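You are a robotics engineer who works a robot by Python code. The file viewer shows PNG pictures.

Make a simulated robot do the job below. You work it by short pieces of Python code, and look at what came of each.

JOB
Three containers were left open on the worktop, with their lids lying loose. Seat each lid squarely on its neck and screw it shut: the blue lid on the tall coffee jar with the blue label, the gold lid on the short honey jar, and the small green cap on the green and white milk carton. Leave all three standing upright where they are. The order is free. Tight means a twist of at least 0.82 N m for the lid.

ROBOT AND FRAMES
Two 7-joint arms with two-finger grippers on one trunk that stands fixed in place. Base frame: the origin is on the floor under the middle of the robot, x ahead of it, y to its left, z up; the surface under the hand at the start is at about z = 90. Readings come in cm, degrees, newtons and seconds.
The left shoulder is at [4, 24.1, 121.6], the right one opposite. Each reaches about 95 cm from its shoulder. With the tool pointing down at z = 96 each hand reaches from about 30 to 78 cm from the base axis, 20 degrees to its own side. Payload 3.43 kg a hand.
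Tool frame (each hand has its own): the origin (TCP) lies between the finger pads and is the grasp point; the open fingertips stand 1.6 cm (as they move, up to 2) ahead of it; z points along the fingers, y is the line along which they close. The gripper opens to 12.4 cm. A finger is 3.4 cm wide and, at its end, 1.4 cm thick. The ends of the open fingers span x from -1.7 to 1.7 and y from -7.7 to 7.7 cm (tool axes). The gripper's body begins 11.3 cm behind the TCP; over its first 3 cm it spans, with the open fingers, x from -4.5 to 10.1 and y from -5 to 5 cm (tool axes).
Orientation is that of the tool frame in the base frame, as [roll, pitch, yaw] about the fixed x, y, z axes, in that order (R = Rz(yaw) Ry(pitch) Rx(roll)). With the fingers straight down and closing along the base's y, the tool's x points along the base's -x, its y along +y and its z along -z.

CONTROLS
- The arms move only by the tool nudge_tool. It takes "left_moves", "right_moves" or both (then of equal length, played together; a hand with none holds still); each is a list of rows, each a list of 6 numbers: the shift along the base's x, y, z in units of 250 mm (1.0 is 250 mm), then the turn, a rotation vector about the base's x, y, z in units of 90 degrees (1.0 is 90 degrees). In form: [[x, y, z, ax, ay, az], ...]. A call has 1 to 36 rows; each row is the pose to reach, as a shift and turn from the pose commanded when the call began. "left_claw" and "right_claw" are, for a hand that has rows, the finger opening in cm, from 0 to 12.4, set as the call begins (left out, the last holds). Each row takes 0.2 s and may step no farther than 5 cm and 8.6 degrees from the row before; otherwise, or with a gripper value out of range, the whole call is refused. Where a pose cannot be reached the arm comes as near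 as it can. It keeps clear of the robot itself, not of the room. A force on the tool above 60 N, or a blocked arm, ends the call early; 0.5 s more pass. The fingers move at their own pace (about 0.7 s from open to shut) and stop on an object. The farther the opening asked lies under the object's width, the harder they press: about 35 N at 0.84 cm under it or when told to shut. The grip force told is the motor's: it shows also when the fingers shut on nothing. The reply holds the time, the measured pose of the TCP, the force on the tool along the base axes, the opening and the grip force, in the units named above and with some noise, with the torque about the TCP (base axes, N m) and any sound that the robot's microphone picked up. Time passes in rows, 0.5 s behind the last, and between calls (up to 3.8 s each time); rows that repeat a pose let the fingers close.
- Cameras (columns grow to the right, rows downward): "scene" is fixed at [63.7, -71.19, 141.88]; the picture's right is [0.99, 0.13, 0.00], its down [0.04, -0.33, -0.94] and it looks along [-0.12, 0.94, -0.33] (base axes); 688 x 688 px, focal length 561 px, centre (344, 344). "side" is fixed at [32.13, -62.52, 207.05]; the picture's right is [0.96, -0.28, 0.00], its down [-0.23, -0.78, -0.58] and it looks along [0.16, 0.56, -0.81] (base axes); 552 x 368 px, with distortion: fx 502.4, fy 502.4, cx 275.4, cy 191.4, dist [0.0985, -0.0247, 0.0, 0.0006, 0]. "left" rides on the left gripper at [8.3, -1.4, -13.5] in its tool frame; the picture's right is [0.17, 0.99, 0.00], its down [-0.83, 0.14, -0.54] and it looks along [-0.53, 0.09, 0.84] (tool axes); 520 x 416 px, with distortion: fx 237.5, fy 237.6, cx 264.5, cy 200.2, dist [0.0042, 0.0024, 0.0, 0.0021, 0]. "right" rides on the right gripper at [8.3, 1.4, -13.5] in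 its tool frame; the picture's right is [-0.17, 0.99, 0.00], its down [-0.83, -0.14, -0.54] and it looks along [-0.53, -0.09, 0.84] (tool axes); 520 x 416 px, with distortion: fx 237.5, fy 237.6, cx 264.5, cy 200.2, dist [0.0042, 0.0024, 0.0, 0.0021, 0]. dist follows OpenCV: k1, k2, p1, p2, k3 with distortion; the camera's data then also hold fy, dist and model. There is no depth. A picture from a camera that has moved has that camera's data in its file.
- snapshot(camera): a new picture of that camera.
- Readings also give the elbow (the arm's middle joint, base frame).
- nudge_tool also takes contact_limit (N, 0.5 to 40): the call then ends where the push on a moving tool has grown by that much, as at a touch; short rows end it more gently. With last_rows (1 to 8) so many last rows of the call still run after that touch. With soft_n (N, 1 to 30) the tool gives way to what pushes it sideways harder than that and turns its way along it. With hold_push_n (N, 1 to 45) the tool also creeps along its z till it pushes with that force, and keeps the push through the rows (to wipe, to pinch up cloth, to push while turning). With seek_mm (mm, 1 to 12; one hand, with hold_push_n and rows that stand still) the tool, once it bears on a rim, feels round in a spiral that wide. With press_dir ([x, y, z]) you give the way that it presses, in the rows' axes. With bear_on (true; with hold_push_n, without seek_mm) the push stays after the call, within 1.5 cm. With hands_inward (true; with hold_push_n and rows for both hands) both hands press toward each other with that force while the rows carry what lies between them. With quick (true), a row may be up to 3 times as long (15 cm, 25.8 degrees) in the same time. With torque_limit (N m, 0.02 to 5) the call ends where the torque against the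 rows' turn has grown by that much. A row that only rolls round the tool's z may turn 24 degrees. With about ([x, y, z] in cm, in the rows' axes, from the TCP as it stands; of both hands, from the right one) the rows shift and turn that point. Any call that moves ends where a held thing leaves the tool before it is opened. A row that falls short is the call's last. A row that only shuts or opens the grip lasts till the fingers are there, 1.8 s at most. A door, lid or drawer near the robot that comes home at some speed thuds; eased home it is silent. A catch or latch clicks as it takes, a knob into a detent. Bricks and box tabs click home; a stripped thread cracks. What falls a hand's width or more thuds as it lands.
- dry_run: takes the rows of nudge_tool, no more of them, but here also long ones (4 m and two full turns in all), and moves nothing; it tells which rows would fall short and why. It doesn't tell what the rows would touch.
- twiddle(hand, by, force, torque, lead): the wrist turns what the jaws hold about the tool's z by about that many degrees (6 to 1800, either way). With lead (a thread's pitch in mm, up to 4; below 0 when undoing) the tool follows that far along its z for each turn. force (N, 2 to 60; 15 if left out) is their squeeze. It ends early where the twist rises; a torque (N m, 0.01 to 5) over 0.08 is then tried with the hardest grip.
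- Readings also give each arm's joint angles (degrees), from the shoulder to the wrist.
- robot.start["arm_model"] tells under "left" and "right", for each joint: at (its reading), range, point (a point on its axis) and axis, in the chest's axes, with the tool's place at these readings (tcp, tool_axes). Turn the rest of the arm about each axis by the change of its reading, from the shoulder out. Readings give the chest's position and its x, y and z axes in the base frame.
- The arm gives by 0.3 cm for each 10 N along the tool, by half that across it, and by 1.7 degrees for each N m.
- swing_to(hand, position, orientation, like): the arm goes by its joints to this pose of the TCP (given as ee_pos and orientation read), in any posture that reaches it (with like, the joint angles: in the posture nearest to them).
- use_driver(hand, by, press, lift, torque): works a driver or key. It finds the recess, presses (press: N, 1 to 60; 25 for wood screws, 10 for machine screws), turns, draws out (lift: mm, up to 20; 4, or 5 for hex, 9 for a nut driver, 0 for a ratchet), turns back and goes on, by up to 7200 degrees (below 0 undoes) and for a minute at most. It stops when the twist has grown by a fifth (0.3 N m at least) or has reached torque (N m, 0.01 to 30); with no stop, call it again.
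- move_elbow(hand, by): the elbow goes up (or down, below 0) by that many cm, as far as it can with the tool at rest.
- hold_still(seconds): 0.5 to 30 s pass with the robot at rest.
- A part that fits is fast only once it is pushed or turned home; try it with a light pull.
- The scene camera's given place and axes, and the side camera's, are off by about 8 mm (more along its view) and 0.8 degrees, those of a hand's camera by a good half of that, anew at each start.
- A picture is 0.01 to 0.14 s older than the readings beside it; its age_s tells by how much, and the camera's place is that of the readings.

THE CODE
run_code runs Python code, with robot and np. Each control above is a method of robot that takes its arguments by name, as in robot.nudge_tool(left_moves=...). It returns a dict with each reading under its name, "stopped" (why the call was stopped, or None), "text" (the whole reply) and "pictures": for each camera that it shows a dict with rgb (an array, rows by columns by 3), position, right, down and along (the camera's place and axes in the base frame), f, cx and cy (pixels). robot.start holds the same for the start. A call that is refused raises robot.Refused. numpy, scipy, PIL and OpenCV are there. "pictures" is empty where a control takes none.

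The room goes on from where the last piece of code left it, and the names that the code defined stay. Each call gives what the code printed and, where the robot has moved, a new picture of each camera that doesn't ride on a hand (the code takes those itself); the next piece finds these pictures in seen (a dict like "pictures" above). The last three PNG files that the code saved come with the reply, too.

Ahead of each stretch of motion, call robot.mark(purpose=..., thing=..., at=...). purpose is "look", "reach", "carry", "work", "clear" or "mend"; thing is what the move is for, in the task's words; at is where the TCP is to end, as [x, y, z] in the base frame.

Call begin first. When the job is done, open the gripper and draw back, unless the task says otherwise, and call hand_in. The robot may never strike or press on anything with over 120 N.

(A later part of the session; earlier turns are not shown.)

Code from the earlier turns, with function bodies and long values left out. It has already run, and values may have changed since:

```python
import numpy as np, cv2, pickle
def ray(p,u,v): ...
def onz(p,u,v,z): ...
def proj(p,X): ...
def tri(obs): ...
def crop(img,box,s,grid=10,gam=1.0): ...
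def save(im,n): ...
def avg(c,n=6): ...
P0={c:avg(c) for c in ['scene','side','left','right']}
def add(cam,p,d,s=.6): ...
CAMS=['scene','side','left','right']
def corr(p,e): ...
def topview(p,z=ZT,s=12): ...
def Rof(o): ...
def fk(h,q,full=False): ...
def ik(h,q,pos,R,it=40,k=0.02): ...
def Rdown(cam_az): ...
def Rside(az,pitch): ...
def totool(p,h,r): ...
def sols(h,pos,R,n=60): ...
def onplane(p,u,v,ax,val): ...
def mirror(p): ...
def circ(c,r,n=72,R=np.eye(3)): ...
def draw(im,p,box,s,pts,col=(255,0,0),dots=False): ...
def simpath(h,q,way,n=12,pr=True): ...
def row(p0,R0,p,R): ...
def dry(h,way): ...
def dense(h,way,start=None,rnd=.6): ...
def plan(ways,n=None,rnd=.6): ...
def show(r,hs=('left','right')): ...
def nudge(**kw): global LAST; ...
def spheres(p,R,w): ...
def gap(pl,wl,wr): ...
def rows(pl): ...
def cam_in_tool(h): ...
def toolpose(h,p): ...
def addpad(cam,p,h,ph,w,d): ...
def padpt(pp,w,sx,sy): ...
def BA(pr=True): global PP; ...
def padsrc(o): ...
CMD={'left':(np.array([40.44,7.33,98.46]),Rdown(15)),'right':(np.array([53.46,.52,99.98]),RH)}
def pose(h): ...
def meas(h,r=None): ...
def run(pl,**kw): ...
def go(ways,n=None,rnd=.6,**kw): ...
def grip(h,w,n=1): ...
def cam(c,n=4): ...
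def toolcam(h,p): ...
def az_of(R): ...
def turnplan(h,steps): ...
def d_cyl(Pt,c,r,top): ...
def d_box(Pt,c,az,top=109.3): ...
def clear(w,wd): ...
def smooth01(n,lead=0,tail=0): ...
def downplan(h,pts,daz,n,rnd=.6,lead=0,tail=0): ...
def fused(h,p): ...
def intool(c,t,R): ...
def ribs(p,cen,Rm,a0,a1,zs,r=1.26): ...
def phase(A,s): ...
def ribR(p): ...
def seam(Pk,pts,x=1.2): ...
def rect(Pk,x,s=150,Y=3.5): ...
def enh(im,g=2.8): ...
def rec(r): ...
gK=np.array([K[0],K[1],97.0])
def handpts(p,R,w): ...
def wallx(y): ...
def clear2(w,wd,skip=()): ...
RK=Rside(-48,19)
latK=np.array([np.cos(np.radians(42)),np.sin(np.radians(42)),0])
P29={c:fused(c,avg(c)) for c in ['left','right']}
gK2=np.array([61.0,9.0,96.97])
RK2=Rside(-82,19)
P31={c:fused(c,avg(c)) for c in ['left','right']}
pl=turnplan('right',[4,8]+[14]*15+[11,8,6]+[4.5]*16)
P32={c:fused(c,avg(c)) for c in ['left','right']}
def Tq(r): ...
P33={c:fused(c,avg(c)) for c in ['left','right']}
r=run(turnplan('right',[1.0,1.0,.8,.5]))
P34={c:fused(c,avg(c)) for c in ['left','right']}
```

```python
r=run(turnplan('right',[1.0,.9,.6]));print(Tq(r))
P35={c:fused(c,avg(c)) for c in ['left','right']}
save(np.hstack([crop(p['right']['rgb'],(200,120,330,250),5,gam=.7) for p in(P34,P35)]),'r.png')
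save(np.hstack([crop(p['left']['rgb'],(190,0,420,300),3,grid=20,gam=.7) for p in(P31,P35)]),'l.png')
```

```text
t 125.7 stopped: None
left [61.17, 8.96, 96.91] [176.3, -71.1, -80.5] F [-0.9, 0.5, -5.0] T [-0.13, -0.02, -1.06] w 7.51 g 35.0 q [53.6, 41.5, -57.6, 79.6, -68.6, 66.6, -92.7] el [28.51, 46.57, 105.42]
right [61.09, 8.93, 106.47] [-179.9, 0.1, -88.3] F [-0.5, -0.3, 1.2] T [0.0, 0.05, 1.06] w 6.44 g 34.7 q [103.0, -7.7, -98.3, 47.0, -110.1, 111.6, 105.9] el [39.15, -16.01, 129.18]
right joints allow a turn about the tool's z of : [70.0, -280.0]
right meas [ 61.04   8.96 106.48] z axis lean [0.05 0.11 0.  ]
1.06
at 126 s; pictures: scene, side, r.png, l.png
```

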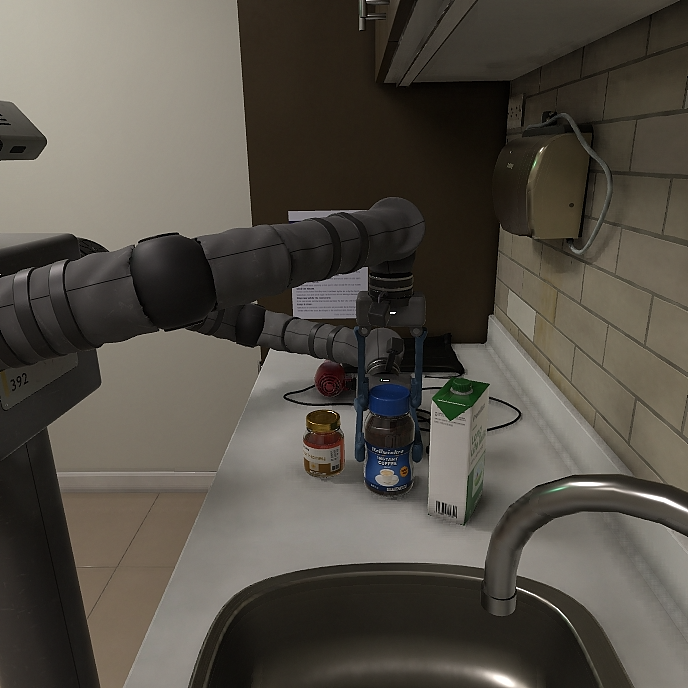

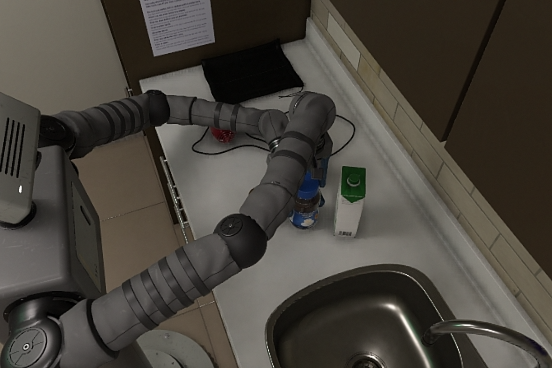

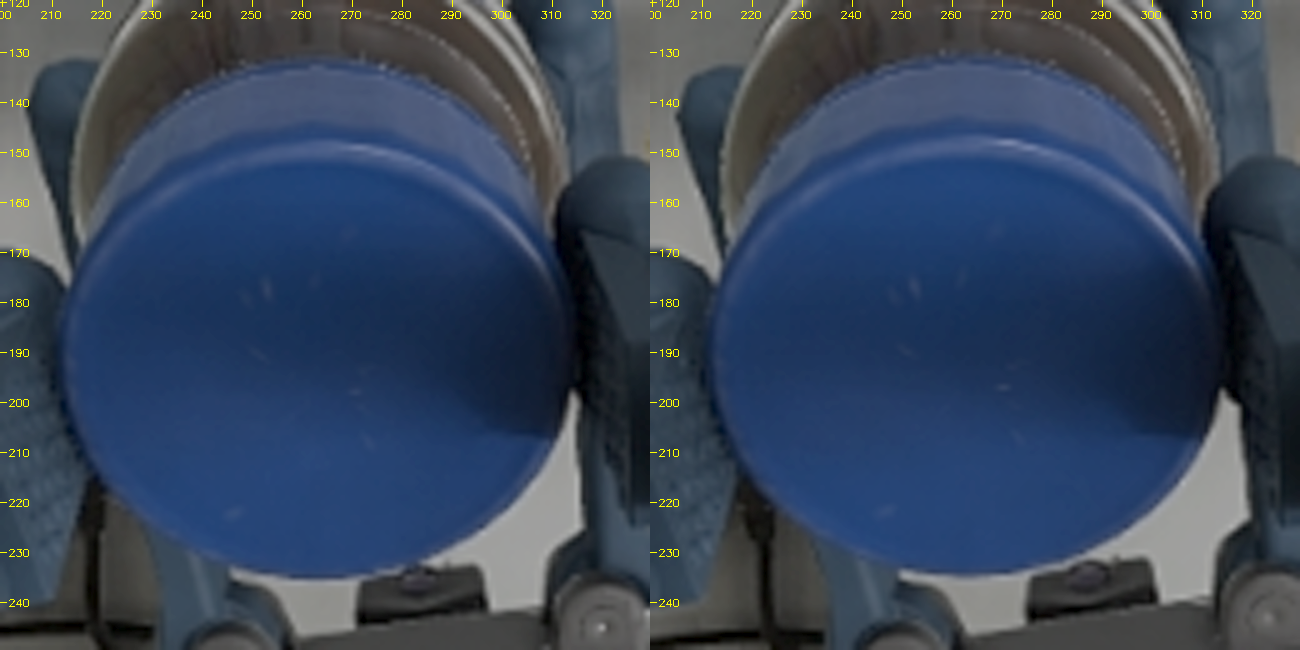

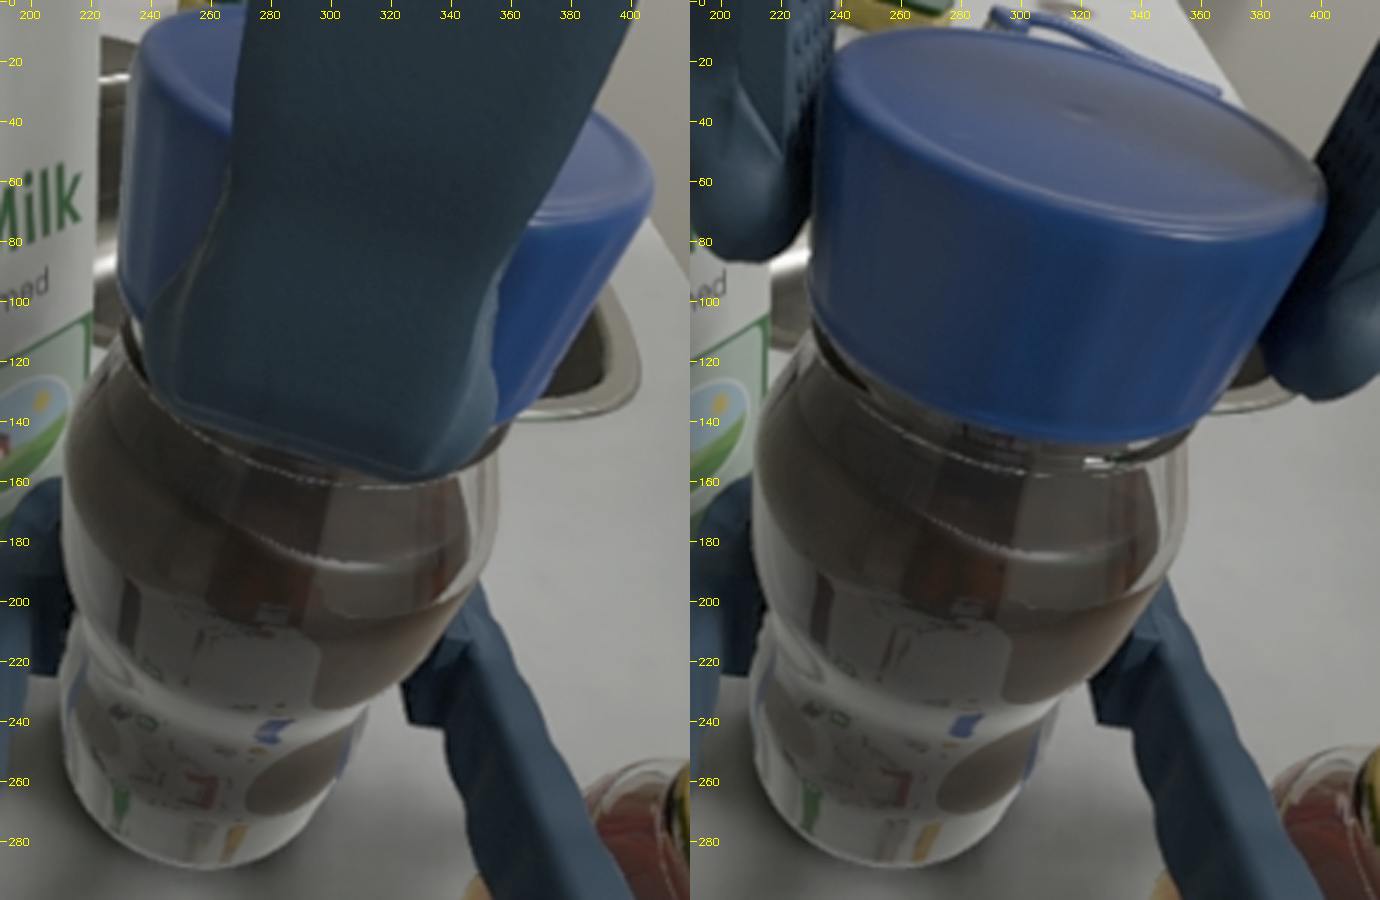

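```python
robot.mark(purpose='clear',thing='blue lid',at=[46,-10,118])
r=grip('right',8.4)
p,Rg=CMD['right']
pR=plan({'right':[(p+[-.3,-.2,5.5],Rg),([46,-10,118],Rdown(-70))]},rnd=.5,n=11)['right']
wB=[(gK2+[0,.3,2.2],RK2),([62,15,99.5],Rside(-80,19)),([69,18.8,99.5],Rside(-68,19)),([78.5,17,99.5],Rside(-54,19)),(gK+[-.3,.4,2.3],RK),(gK+[0,0,.35],RK)]
pL=plan({'left':wB},rnd=.35,n=23)['left']+[(gK+[0,0,.12],RK),(gK-[0,0,.1],RK)]
pL=[CMD['left']]*4+pL;pR=pR+[pR[-1]]*(len(pL)-len(pR))
pl={'left':pL,'right':pR};print(gap(pl,7.5,8.4));clear2(pL,7.5,skip=['coffee'])
print('R-jar',np.round([d_cyl(handpts(*b,8.4),a[0],3.2,a[0][2]+9.6).min() for a,b in zip(pL,pR)],1))
t=robot.dry_run(**rows(pl))['text'];print(t)
if t.startswith('every') and gap(pl,7.5,8.4).min()>1.5:
    robot.mark(purpose='carry',thing='coffee jar',at=[float(v) for v in gK])
    r=run(pl)
    P36={c:fused(c,avg(c)) for c in ['left']}
    save(np.hstack([crop(p['left']['rgb'],(150,0,450,320),2,grid=20,gam=.7) for p in(P29,P36)]),'l.png')
```

```text
t 126.8 stopped: None
left [61.09, 9.15, 96.98] [176.4, -71.1, -79.0] F [-0.5, 0.5, -3.4] T [0.02, 0.02, -0.01] w 7.51 g 35.0 q [53.1, 42.1, -57.3, 81.1, -68.9, 64.3, -90.5] el [28.09, 46.94, 105.66]
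right [61.11, 8.93, 106.45] [-180.0, 0.2, -89.8] F [-0.6, 0.5, 0.2] T [0.01, 0.01, 0.02] w 8.39 g 0.0 q [102.9, -7.7, -98.2, 46.9, -110.2, 111.6, 107.3] el [38.96, -16.25, 129.1]
left_mean force : [-0.02, 0.1, -4.33]
right_mean force : [0.11, -0.42, 0.83]
right joints allow a turn about the tool's z of : [70.0, -280.0]
right meas [ 61.09   8.94 106.44] z axis lean [-0.04  0.15  0.  ]
[ 6.2  7.2  9.1 10.9 12.9 14.7 16.7 19.9 23.5 26.4 28.3 29.4 30.5 31.2 31.8 32.5 33.3 34.  34.4 34.4 34.  33.4 32.8 32.4 31.6 31.5 31.6 31.7 31.7]
honey [ 1.8  1.8  1.8  1.8  1.8  2.   2.5  3.1  4.1  5.7  7.4  9.2 10.9 12.4 13.6 14.7 15.7 16.5 16.9 16.8 16.7 16.7 16.9 17.3 17.8 18.1 18.2 18.2 18.2]
carton [2.8 2.8 2.8 2.8 2.9 3.  3.4 3.9 4.7 5.5 6.2 7.3 6.9 5.8 4.6 3.7 3.8 4.  3.6 2.9 2.9 2.8 2.7 2.6 2.4 2.3 2.2 2.2 2.2]
table [4.7 4.7 4.7 4.7 5.3 6.3 7.  7.1 7.2 7.2 7.2 7.2 7.2 7.2 7.2 7.2 7.2 7.2 7.2 7.2 7.1 7.1 7.1 7.  6.6 5.6 5.1 4.8 4.6]
upstand [26.8 26.8 26.8 26.8 26.8 26.6 26.2 25.6 24.6 23.  21.2 19.4 17.5 15.7 13.9 12.1 10.4  8.7  7.3  6.3  5.4  4.5  3.6  2.6  1.7  1.4  1.3  1.3  1.3]
R-jar [ 1.2  1.7  3.8  4.7  5.1  6.4  9.9 14.4 19.1 22.7 25.3 26.8 28.3 29.4 30.3 31.2 32.2 33.2 33.7 33.8 34.  34.2 34.5 34.9 35.5 35.9 36.1 36.2 36.2]
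every row is in reach
t 132.9 stopped: None
left [86.68, 6.75, 96.91] [176.1, -71.0, -45.2] F [-0.3, 0.0, -3.0] T [-0.03, 0.02, -0.02] w 7.51 g 34.4 q [69.1, 9.9, -53.5, 25.2, -72.4, 46.5, -86.8] el [38.89, 27.82, 110.24]
right [45.94, -9.92, 117.96] [-180.0, 0.1, -68.3] F [-0.7, 0.2, 0.1] T [-0.02, -0.02, -0.03] w 8.39 g 0.1 q [118.5, 31.2, -92.6, 102.1, -103.8, 119.0, 99.8] el [32.94, -40.28, 137.39]
left joints allow a turn about the tool's z of : [80.0, -260.0]
right joints allow a turn about the tool's z of : [90.0, -270.0]
left meas [86.66  6.79 96.98] z axis lean [-0.93 -0.84  0.05]
right meas [ 45.86  -9.98 117.93] z axis lean [-0.05  0.16  0.  ]
at 133 s; pictures: scene, side, l.png
```

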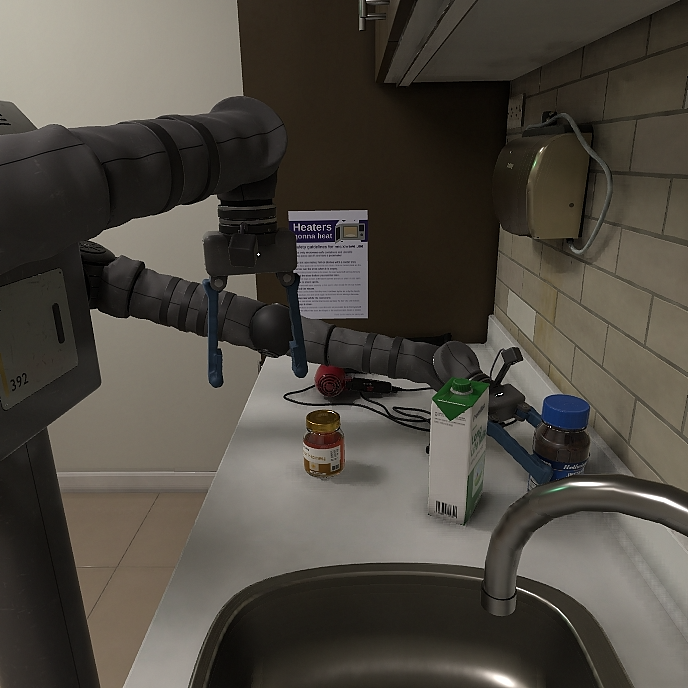

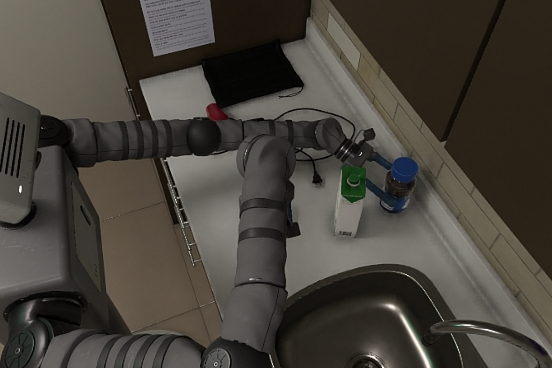

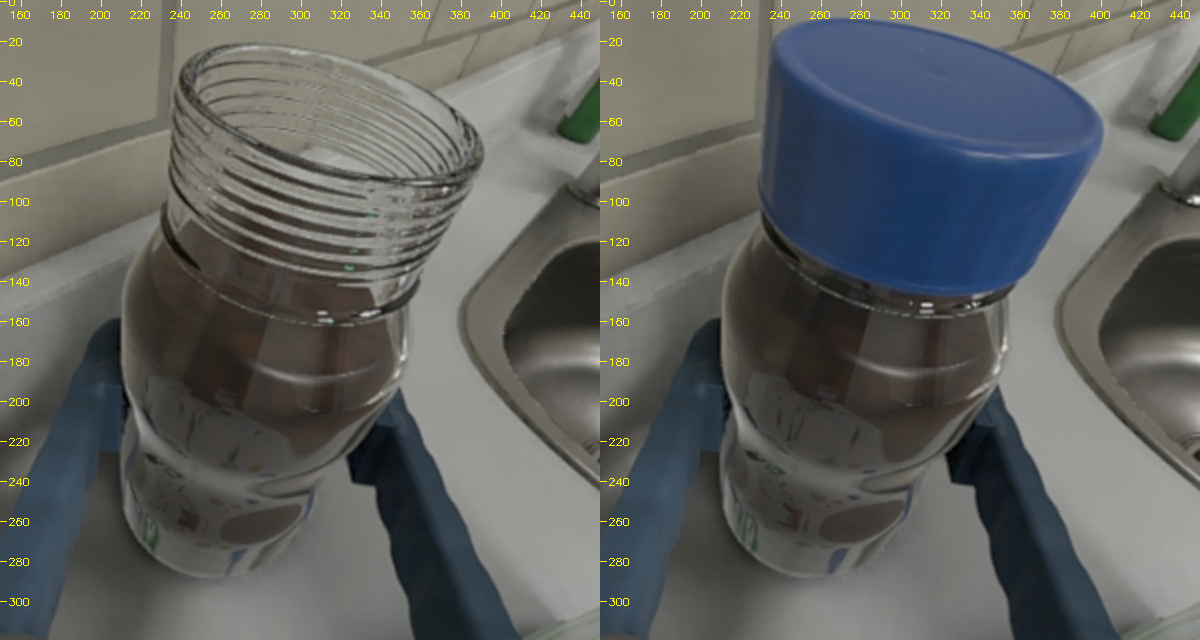

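```python
r=run({'left':[(gK-[0,0,.3],RK)]})
robot.mark(purpose='clear',thing='coffee jar',at=[66,27,114])
r=grip('left',9.2)
pl=plan({'left':[(gK-RK[:,2]*5.5,RK),(gK-RK[:,2]*14+latK*1.5,RK),([66,27,114],RK)]},rnd=.5,n=14)
clear2(pl['left'],9.2)
t=robot.dry_run(**rows(pl))['text'];print(t)
if t.startswith('every'):
    r=run(pl)
    PF={c:avg(c) for c in CAMS}
    save(np.vstack([crop(p['scene']['rgb'],(270,335,620,535),3,grid=20,gam=.8) for p in(P0,PF)]),'a.png')
    save(np.hstack([crop(p['side']['rgb'],(200,90,430,260),3,grid=20,gam=.8) for p in(P0,PF)]),'b.png')
    save(crop(PF['left']['rgb'],(0,0,520,416),2,grid=40,gam=.8),'l.png')
```

```text
t 133.4 stopped: None
left [86.66, 6.78, 96.89] [176.0, -71.3, -45.0] F [-1.3, -0.1, 1.2] T [-0.11, -0.11, -0.03] w 7.51 g 34.8 q [69.0, 9.8, -53.2, 24.9, -72.1, 46.7, -87.6] el [38.89, 27.82, 110.24]
right [45.91, -9.93, 117.96] [-180.0, 0.1, -68.3] F [0.3, 0.1, 0.3] T [-0.04, 0.01, 0.0] w 8.39 g 0.1 q [118.5, 31.2, -92.6, 102.1, -103.8, 119.0, 99.8] el [32.94, -40.28, 137.39]
left joints allow a turn about the tool's z of : [80.0, -260.0]
left meas [86.65  6.76 96.91] z axis lean [-0.88 -0.92  0.33]
t 135.1 stopped: None
left [86.66, 6.79, 96.92] [175.9, -71.4, -45.2] F [-1.1, 0.5, -0.3] T [-0.04, 0.04, 0.01] w 9.17 g 0.1 q [68.9, 9.9, -53.1, 25.1, -72.1, 46.6, -87.6] el [38.64, 28.07, 110.26]
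right [45.93, -9.93, 117.96] [-180.0, 0.1, -68.3] F [0.8, 0.3, 0.0] T [-0.02, -0.02, 0.0] w 8.39 g 0.0 q [118.5, 31.2, -92.6, 102.1, -103.8, 119.0, 99.8] el [32.94, -40.28, 137.39]
left_mean force : [0.14, -0.27, -0.85]
right_mean force : [-0.25, 0.12, 0.07]
left joints allow a turn about the tool's z of : [80.0, -260.0]
left meas [86.65  6.78 96.93] z axis lean [-0.92 -0.99  0.42]
honey [17.8 16.9 16.  15.7 15.9 16.2 16.  16.  16.2 16.1 16.2 16.3 16.6 16.9]
carton [ 2.   2.   1.9  2.1  2.6  3.9  4.7  5.3  6.4  8.  10.  12.4 14.1 15. ]
coffee [ 0.5  0.5  1.3  2.9  5.   7.3  9.7 11.9 14.3 16.6 19.1 21.6 23.3 24.2]
table [ 4.8  5.5  6.5  7.5  8.4  9.6 11.2 12.9 14.7 16.4 18.2 20.  21.1 21.7]
upstand [ 1.   2.   3.4  4.6  5.7  7.   8.6 10.2 11.8 13.5 15.1 16.7 17.8 18.4]
every row is in reach
t 138.3 stopped: None
left [65.97, 26.89, 114.03] [176.9, -71.1, -45.5] F [0.0, -0.2, 0.5] T [-0.01, 0.02, 0.0] w 9.17 g 0.0 q [63.4, 65.7, -54.2, 97.3, -76.3, 44.0, -46.2] el [20.21, 56.88, 115.64]
right [45.93, -9.93, 117.96] [-180.0, 0.2, -68.3] F [1.2, 0.0, -0.8] T [0.0, -0.03, 0.04] w 8.39 g 0.0 q [118.4, 31.2, -92.6, 102.1, -103.8, 119.0, 99.8] el [32.94, -40.28, 137.39]
left joints allow a turn about the tool's z of : [120.0, -270.0]
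left meas [ 65.99  26.88 114.08] z axis lean [-0.54 -0.49  0.03]
at 138 s; pictures: scene, side, a.png, b.png, l.png
```

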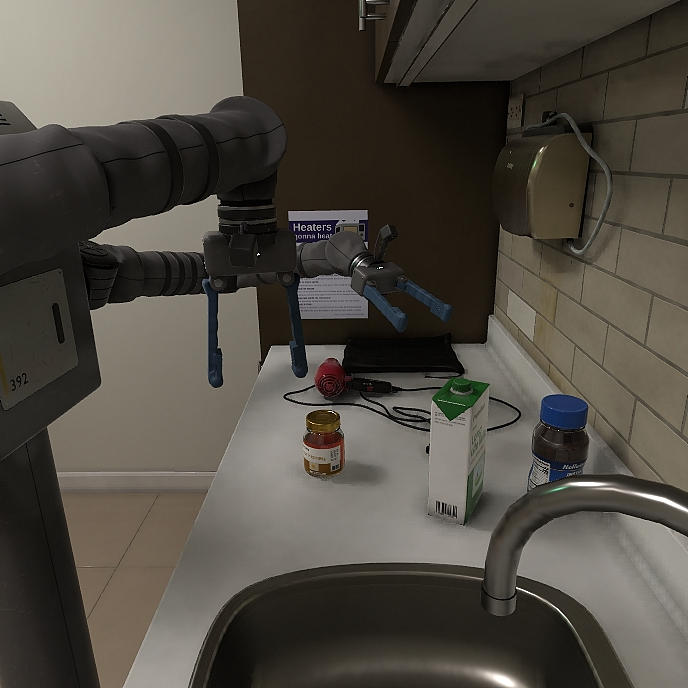

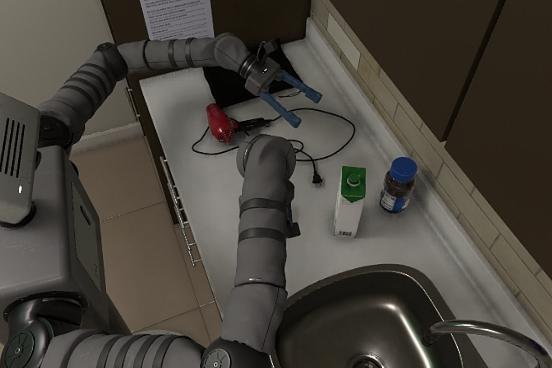

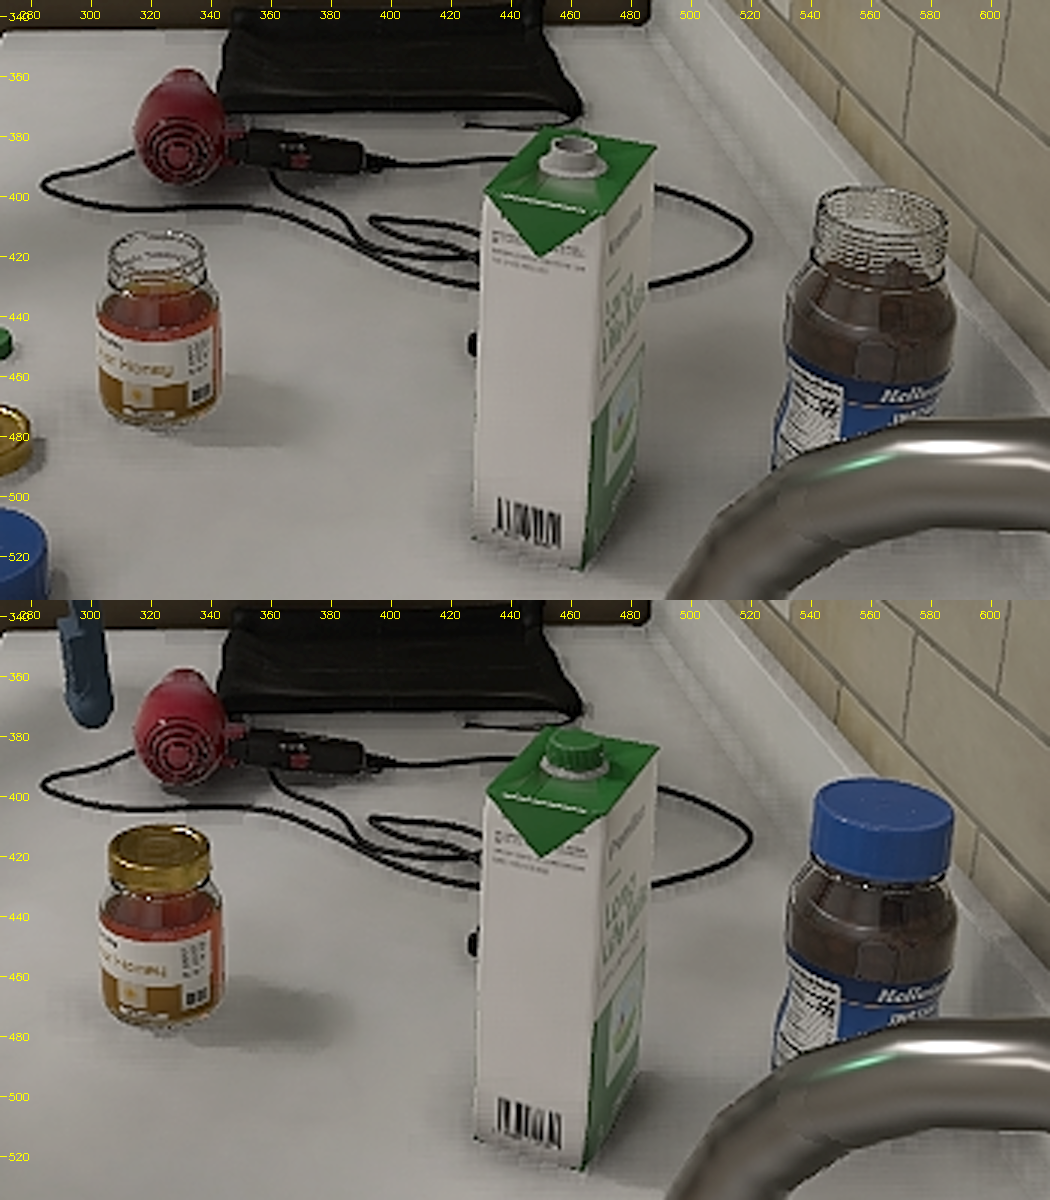

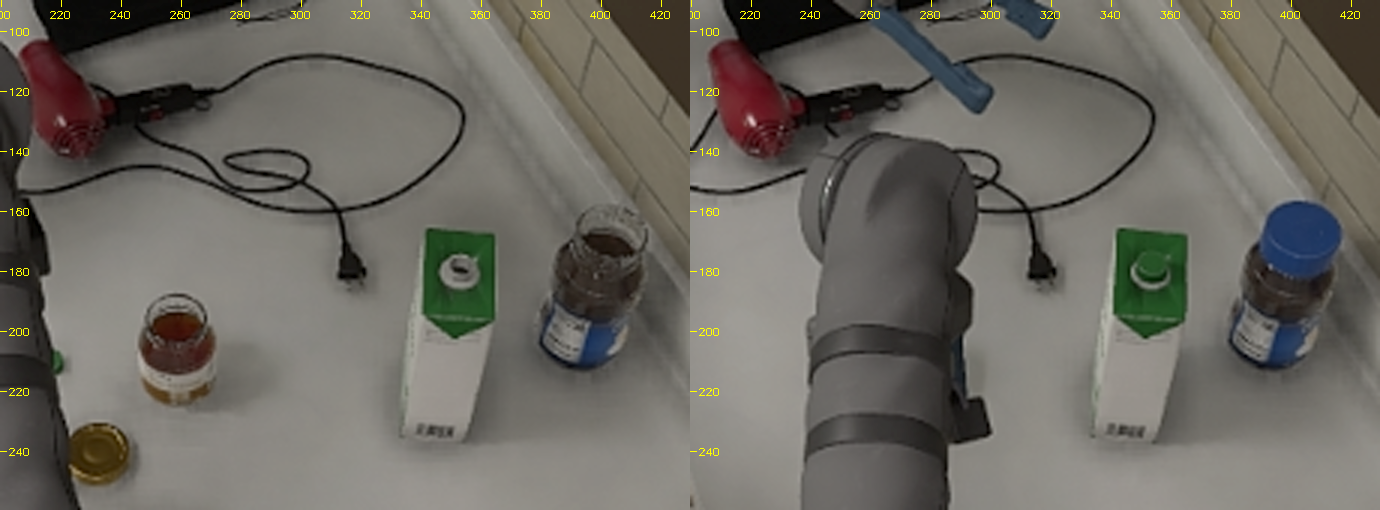

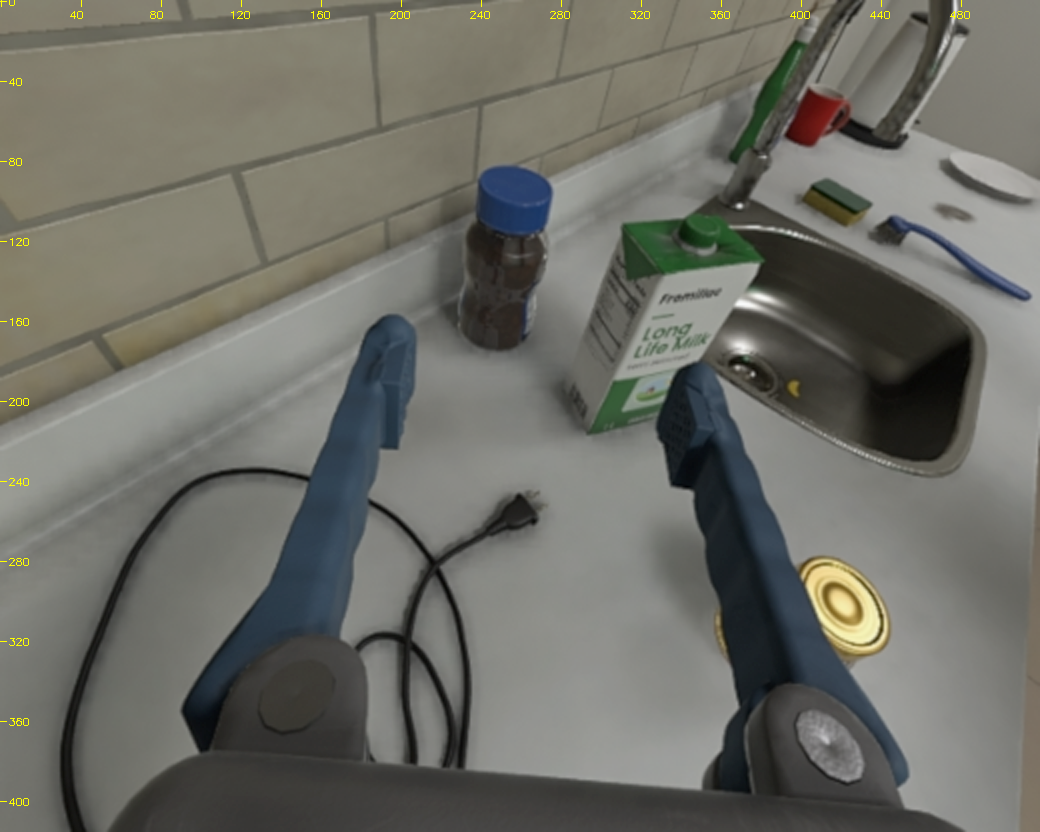

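Request:
hand_in()

```text
Handed in.
```

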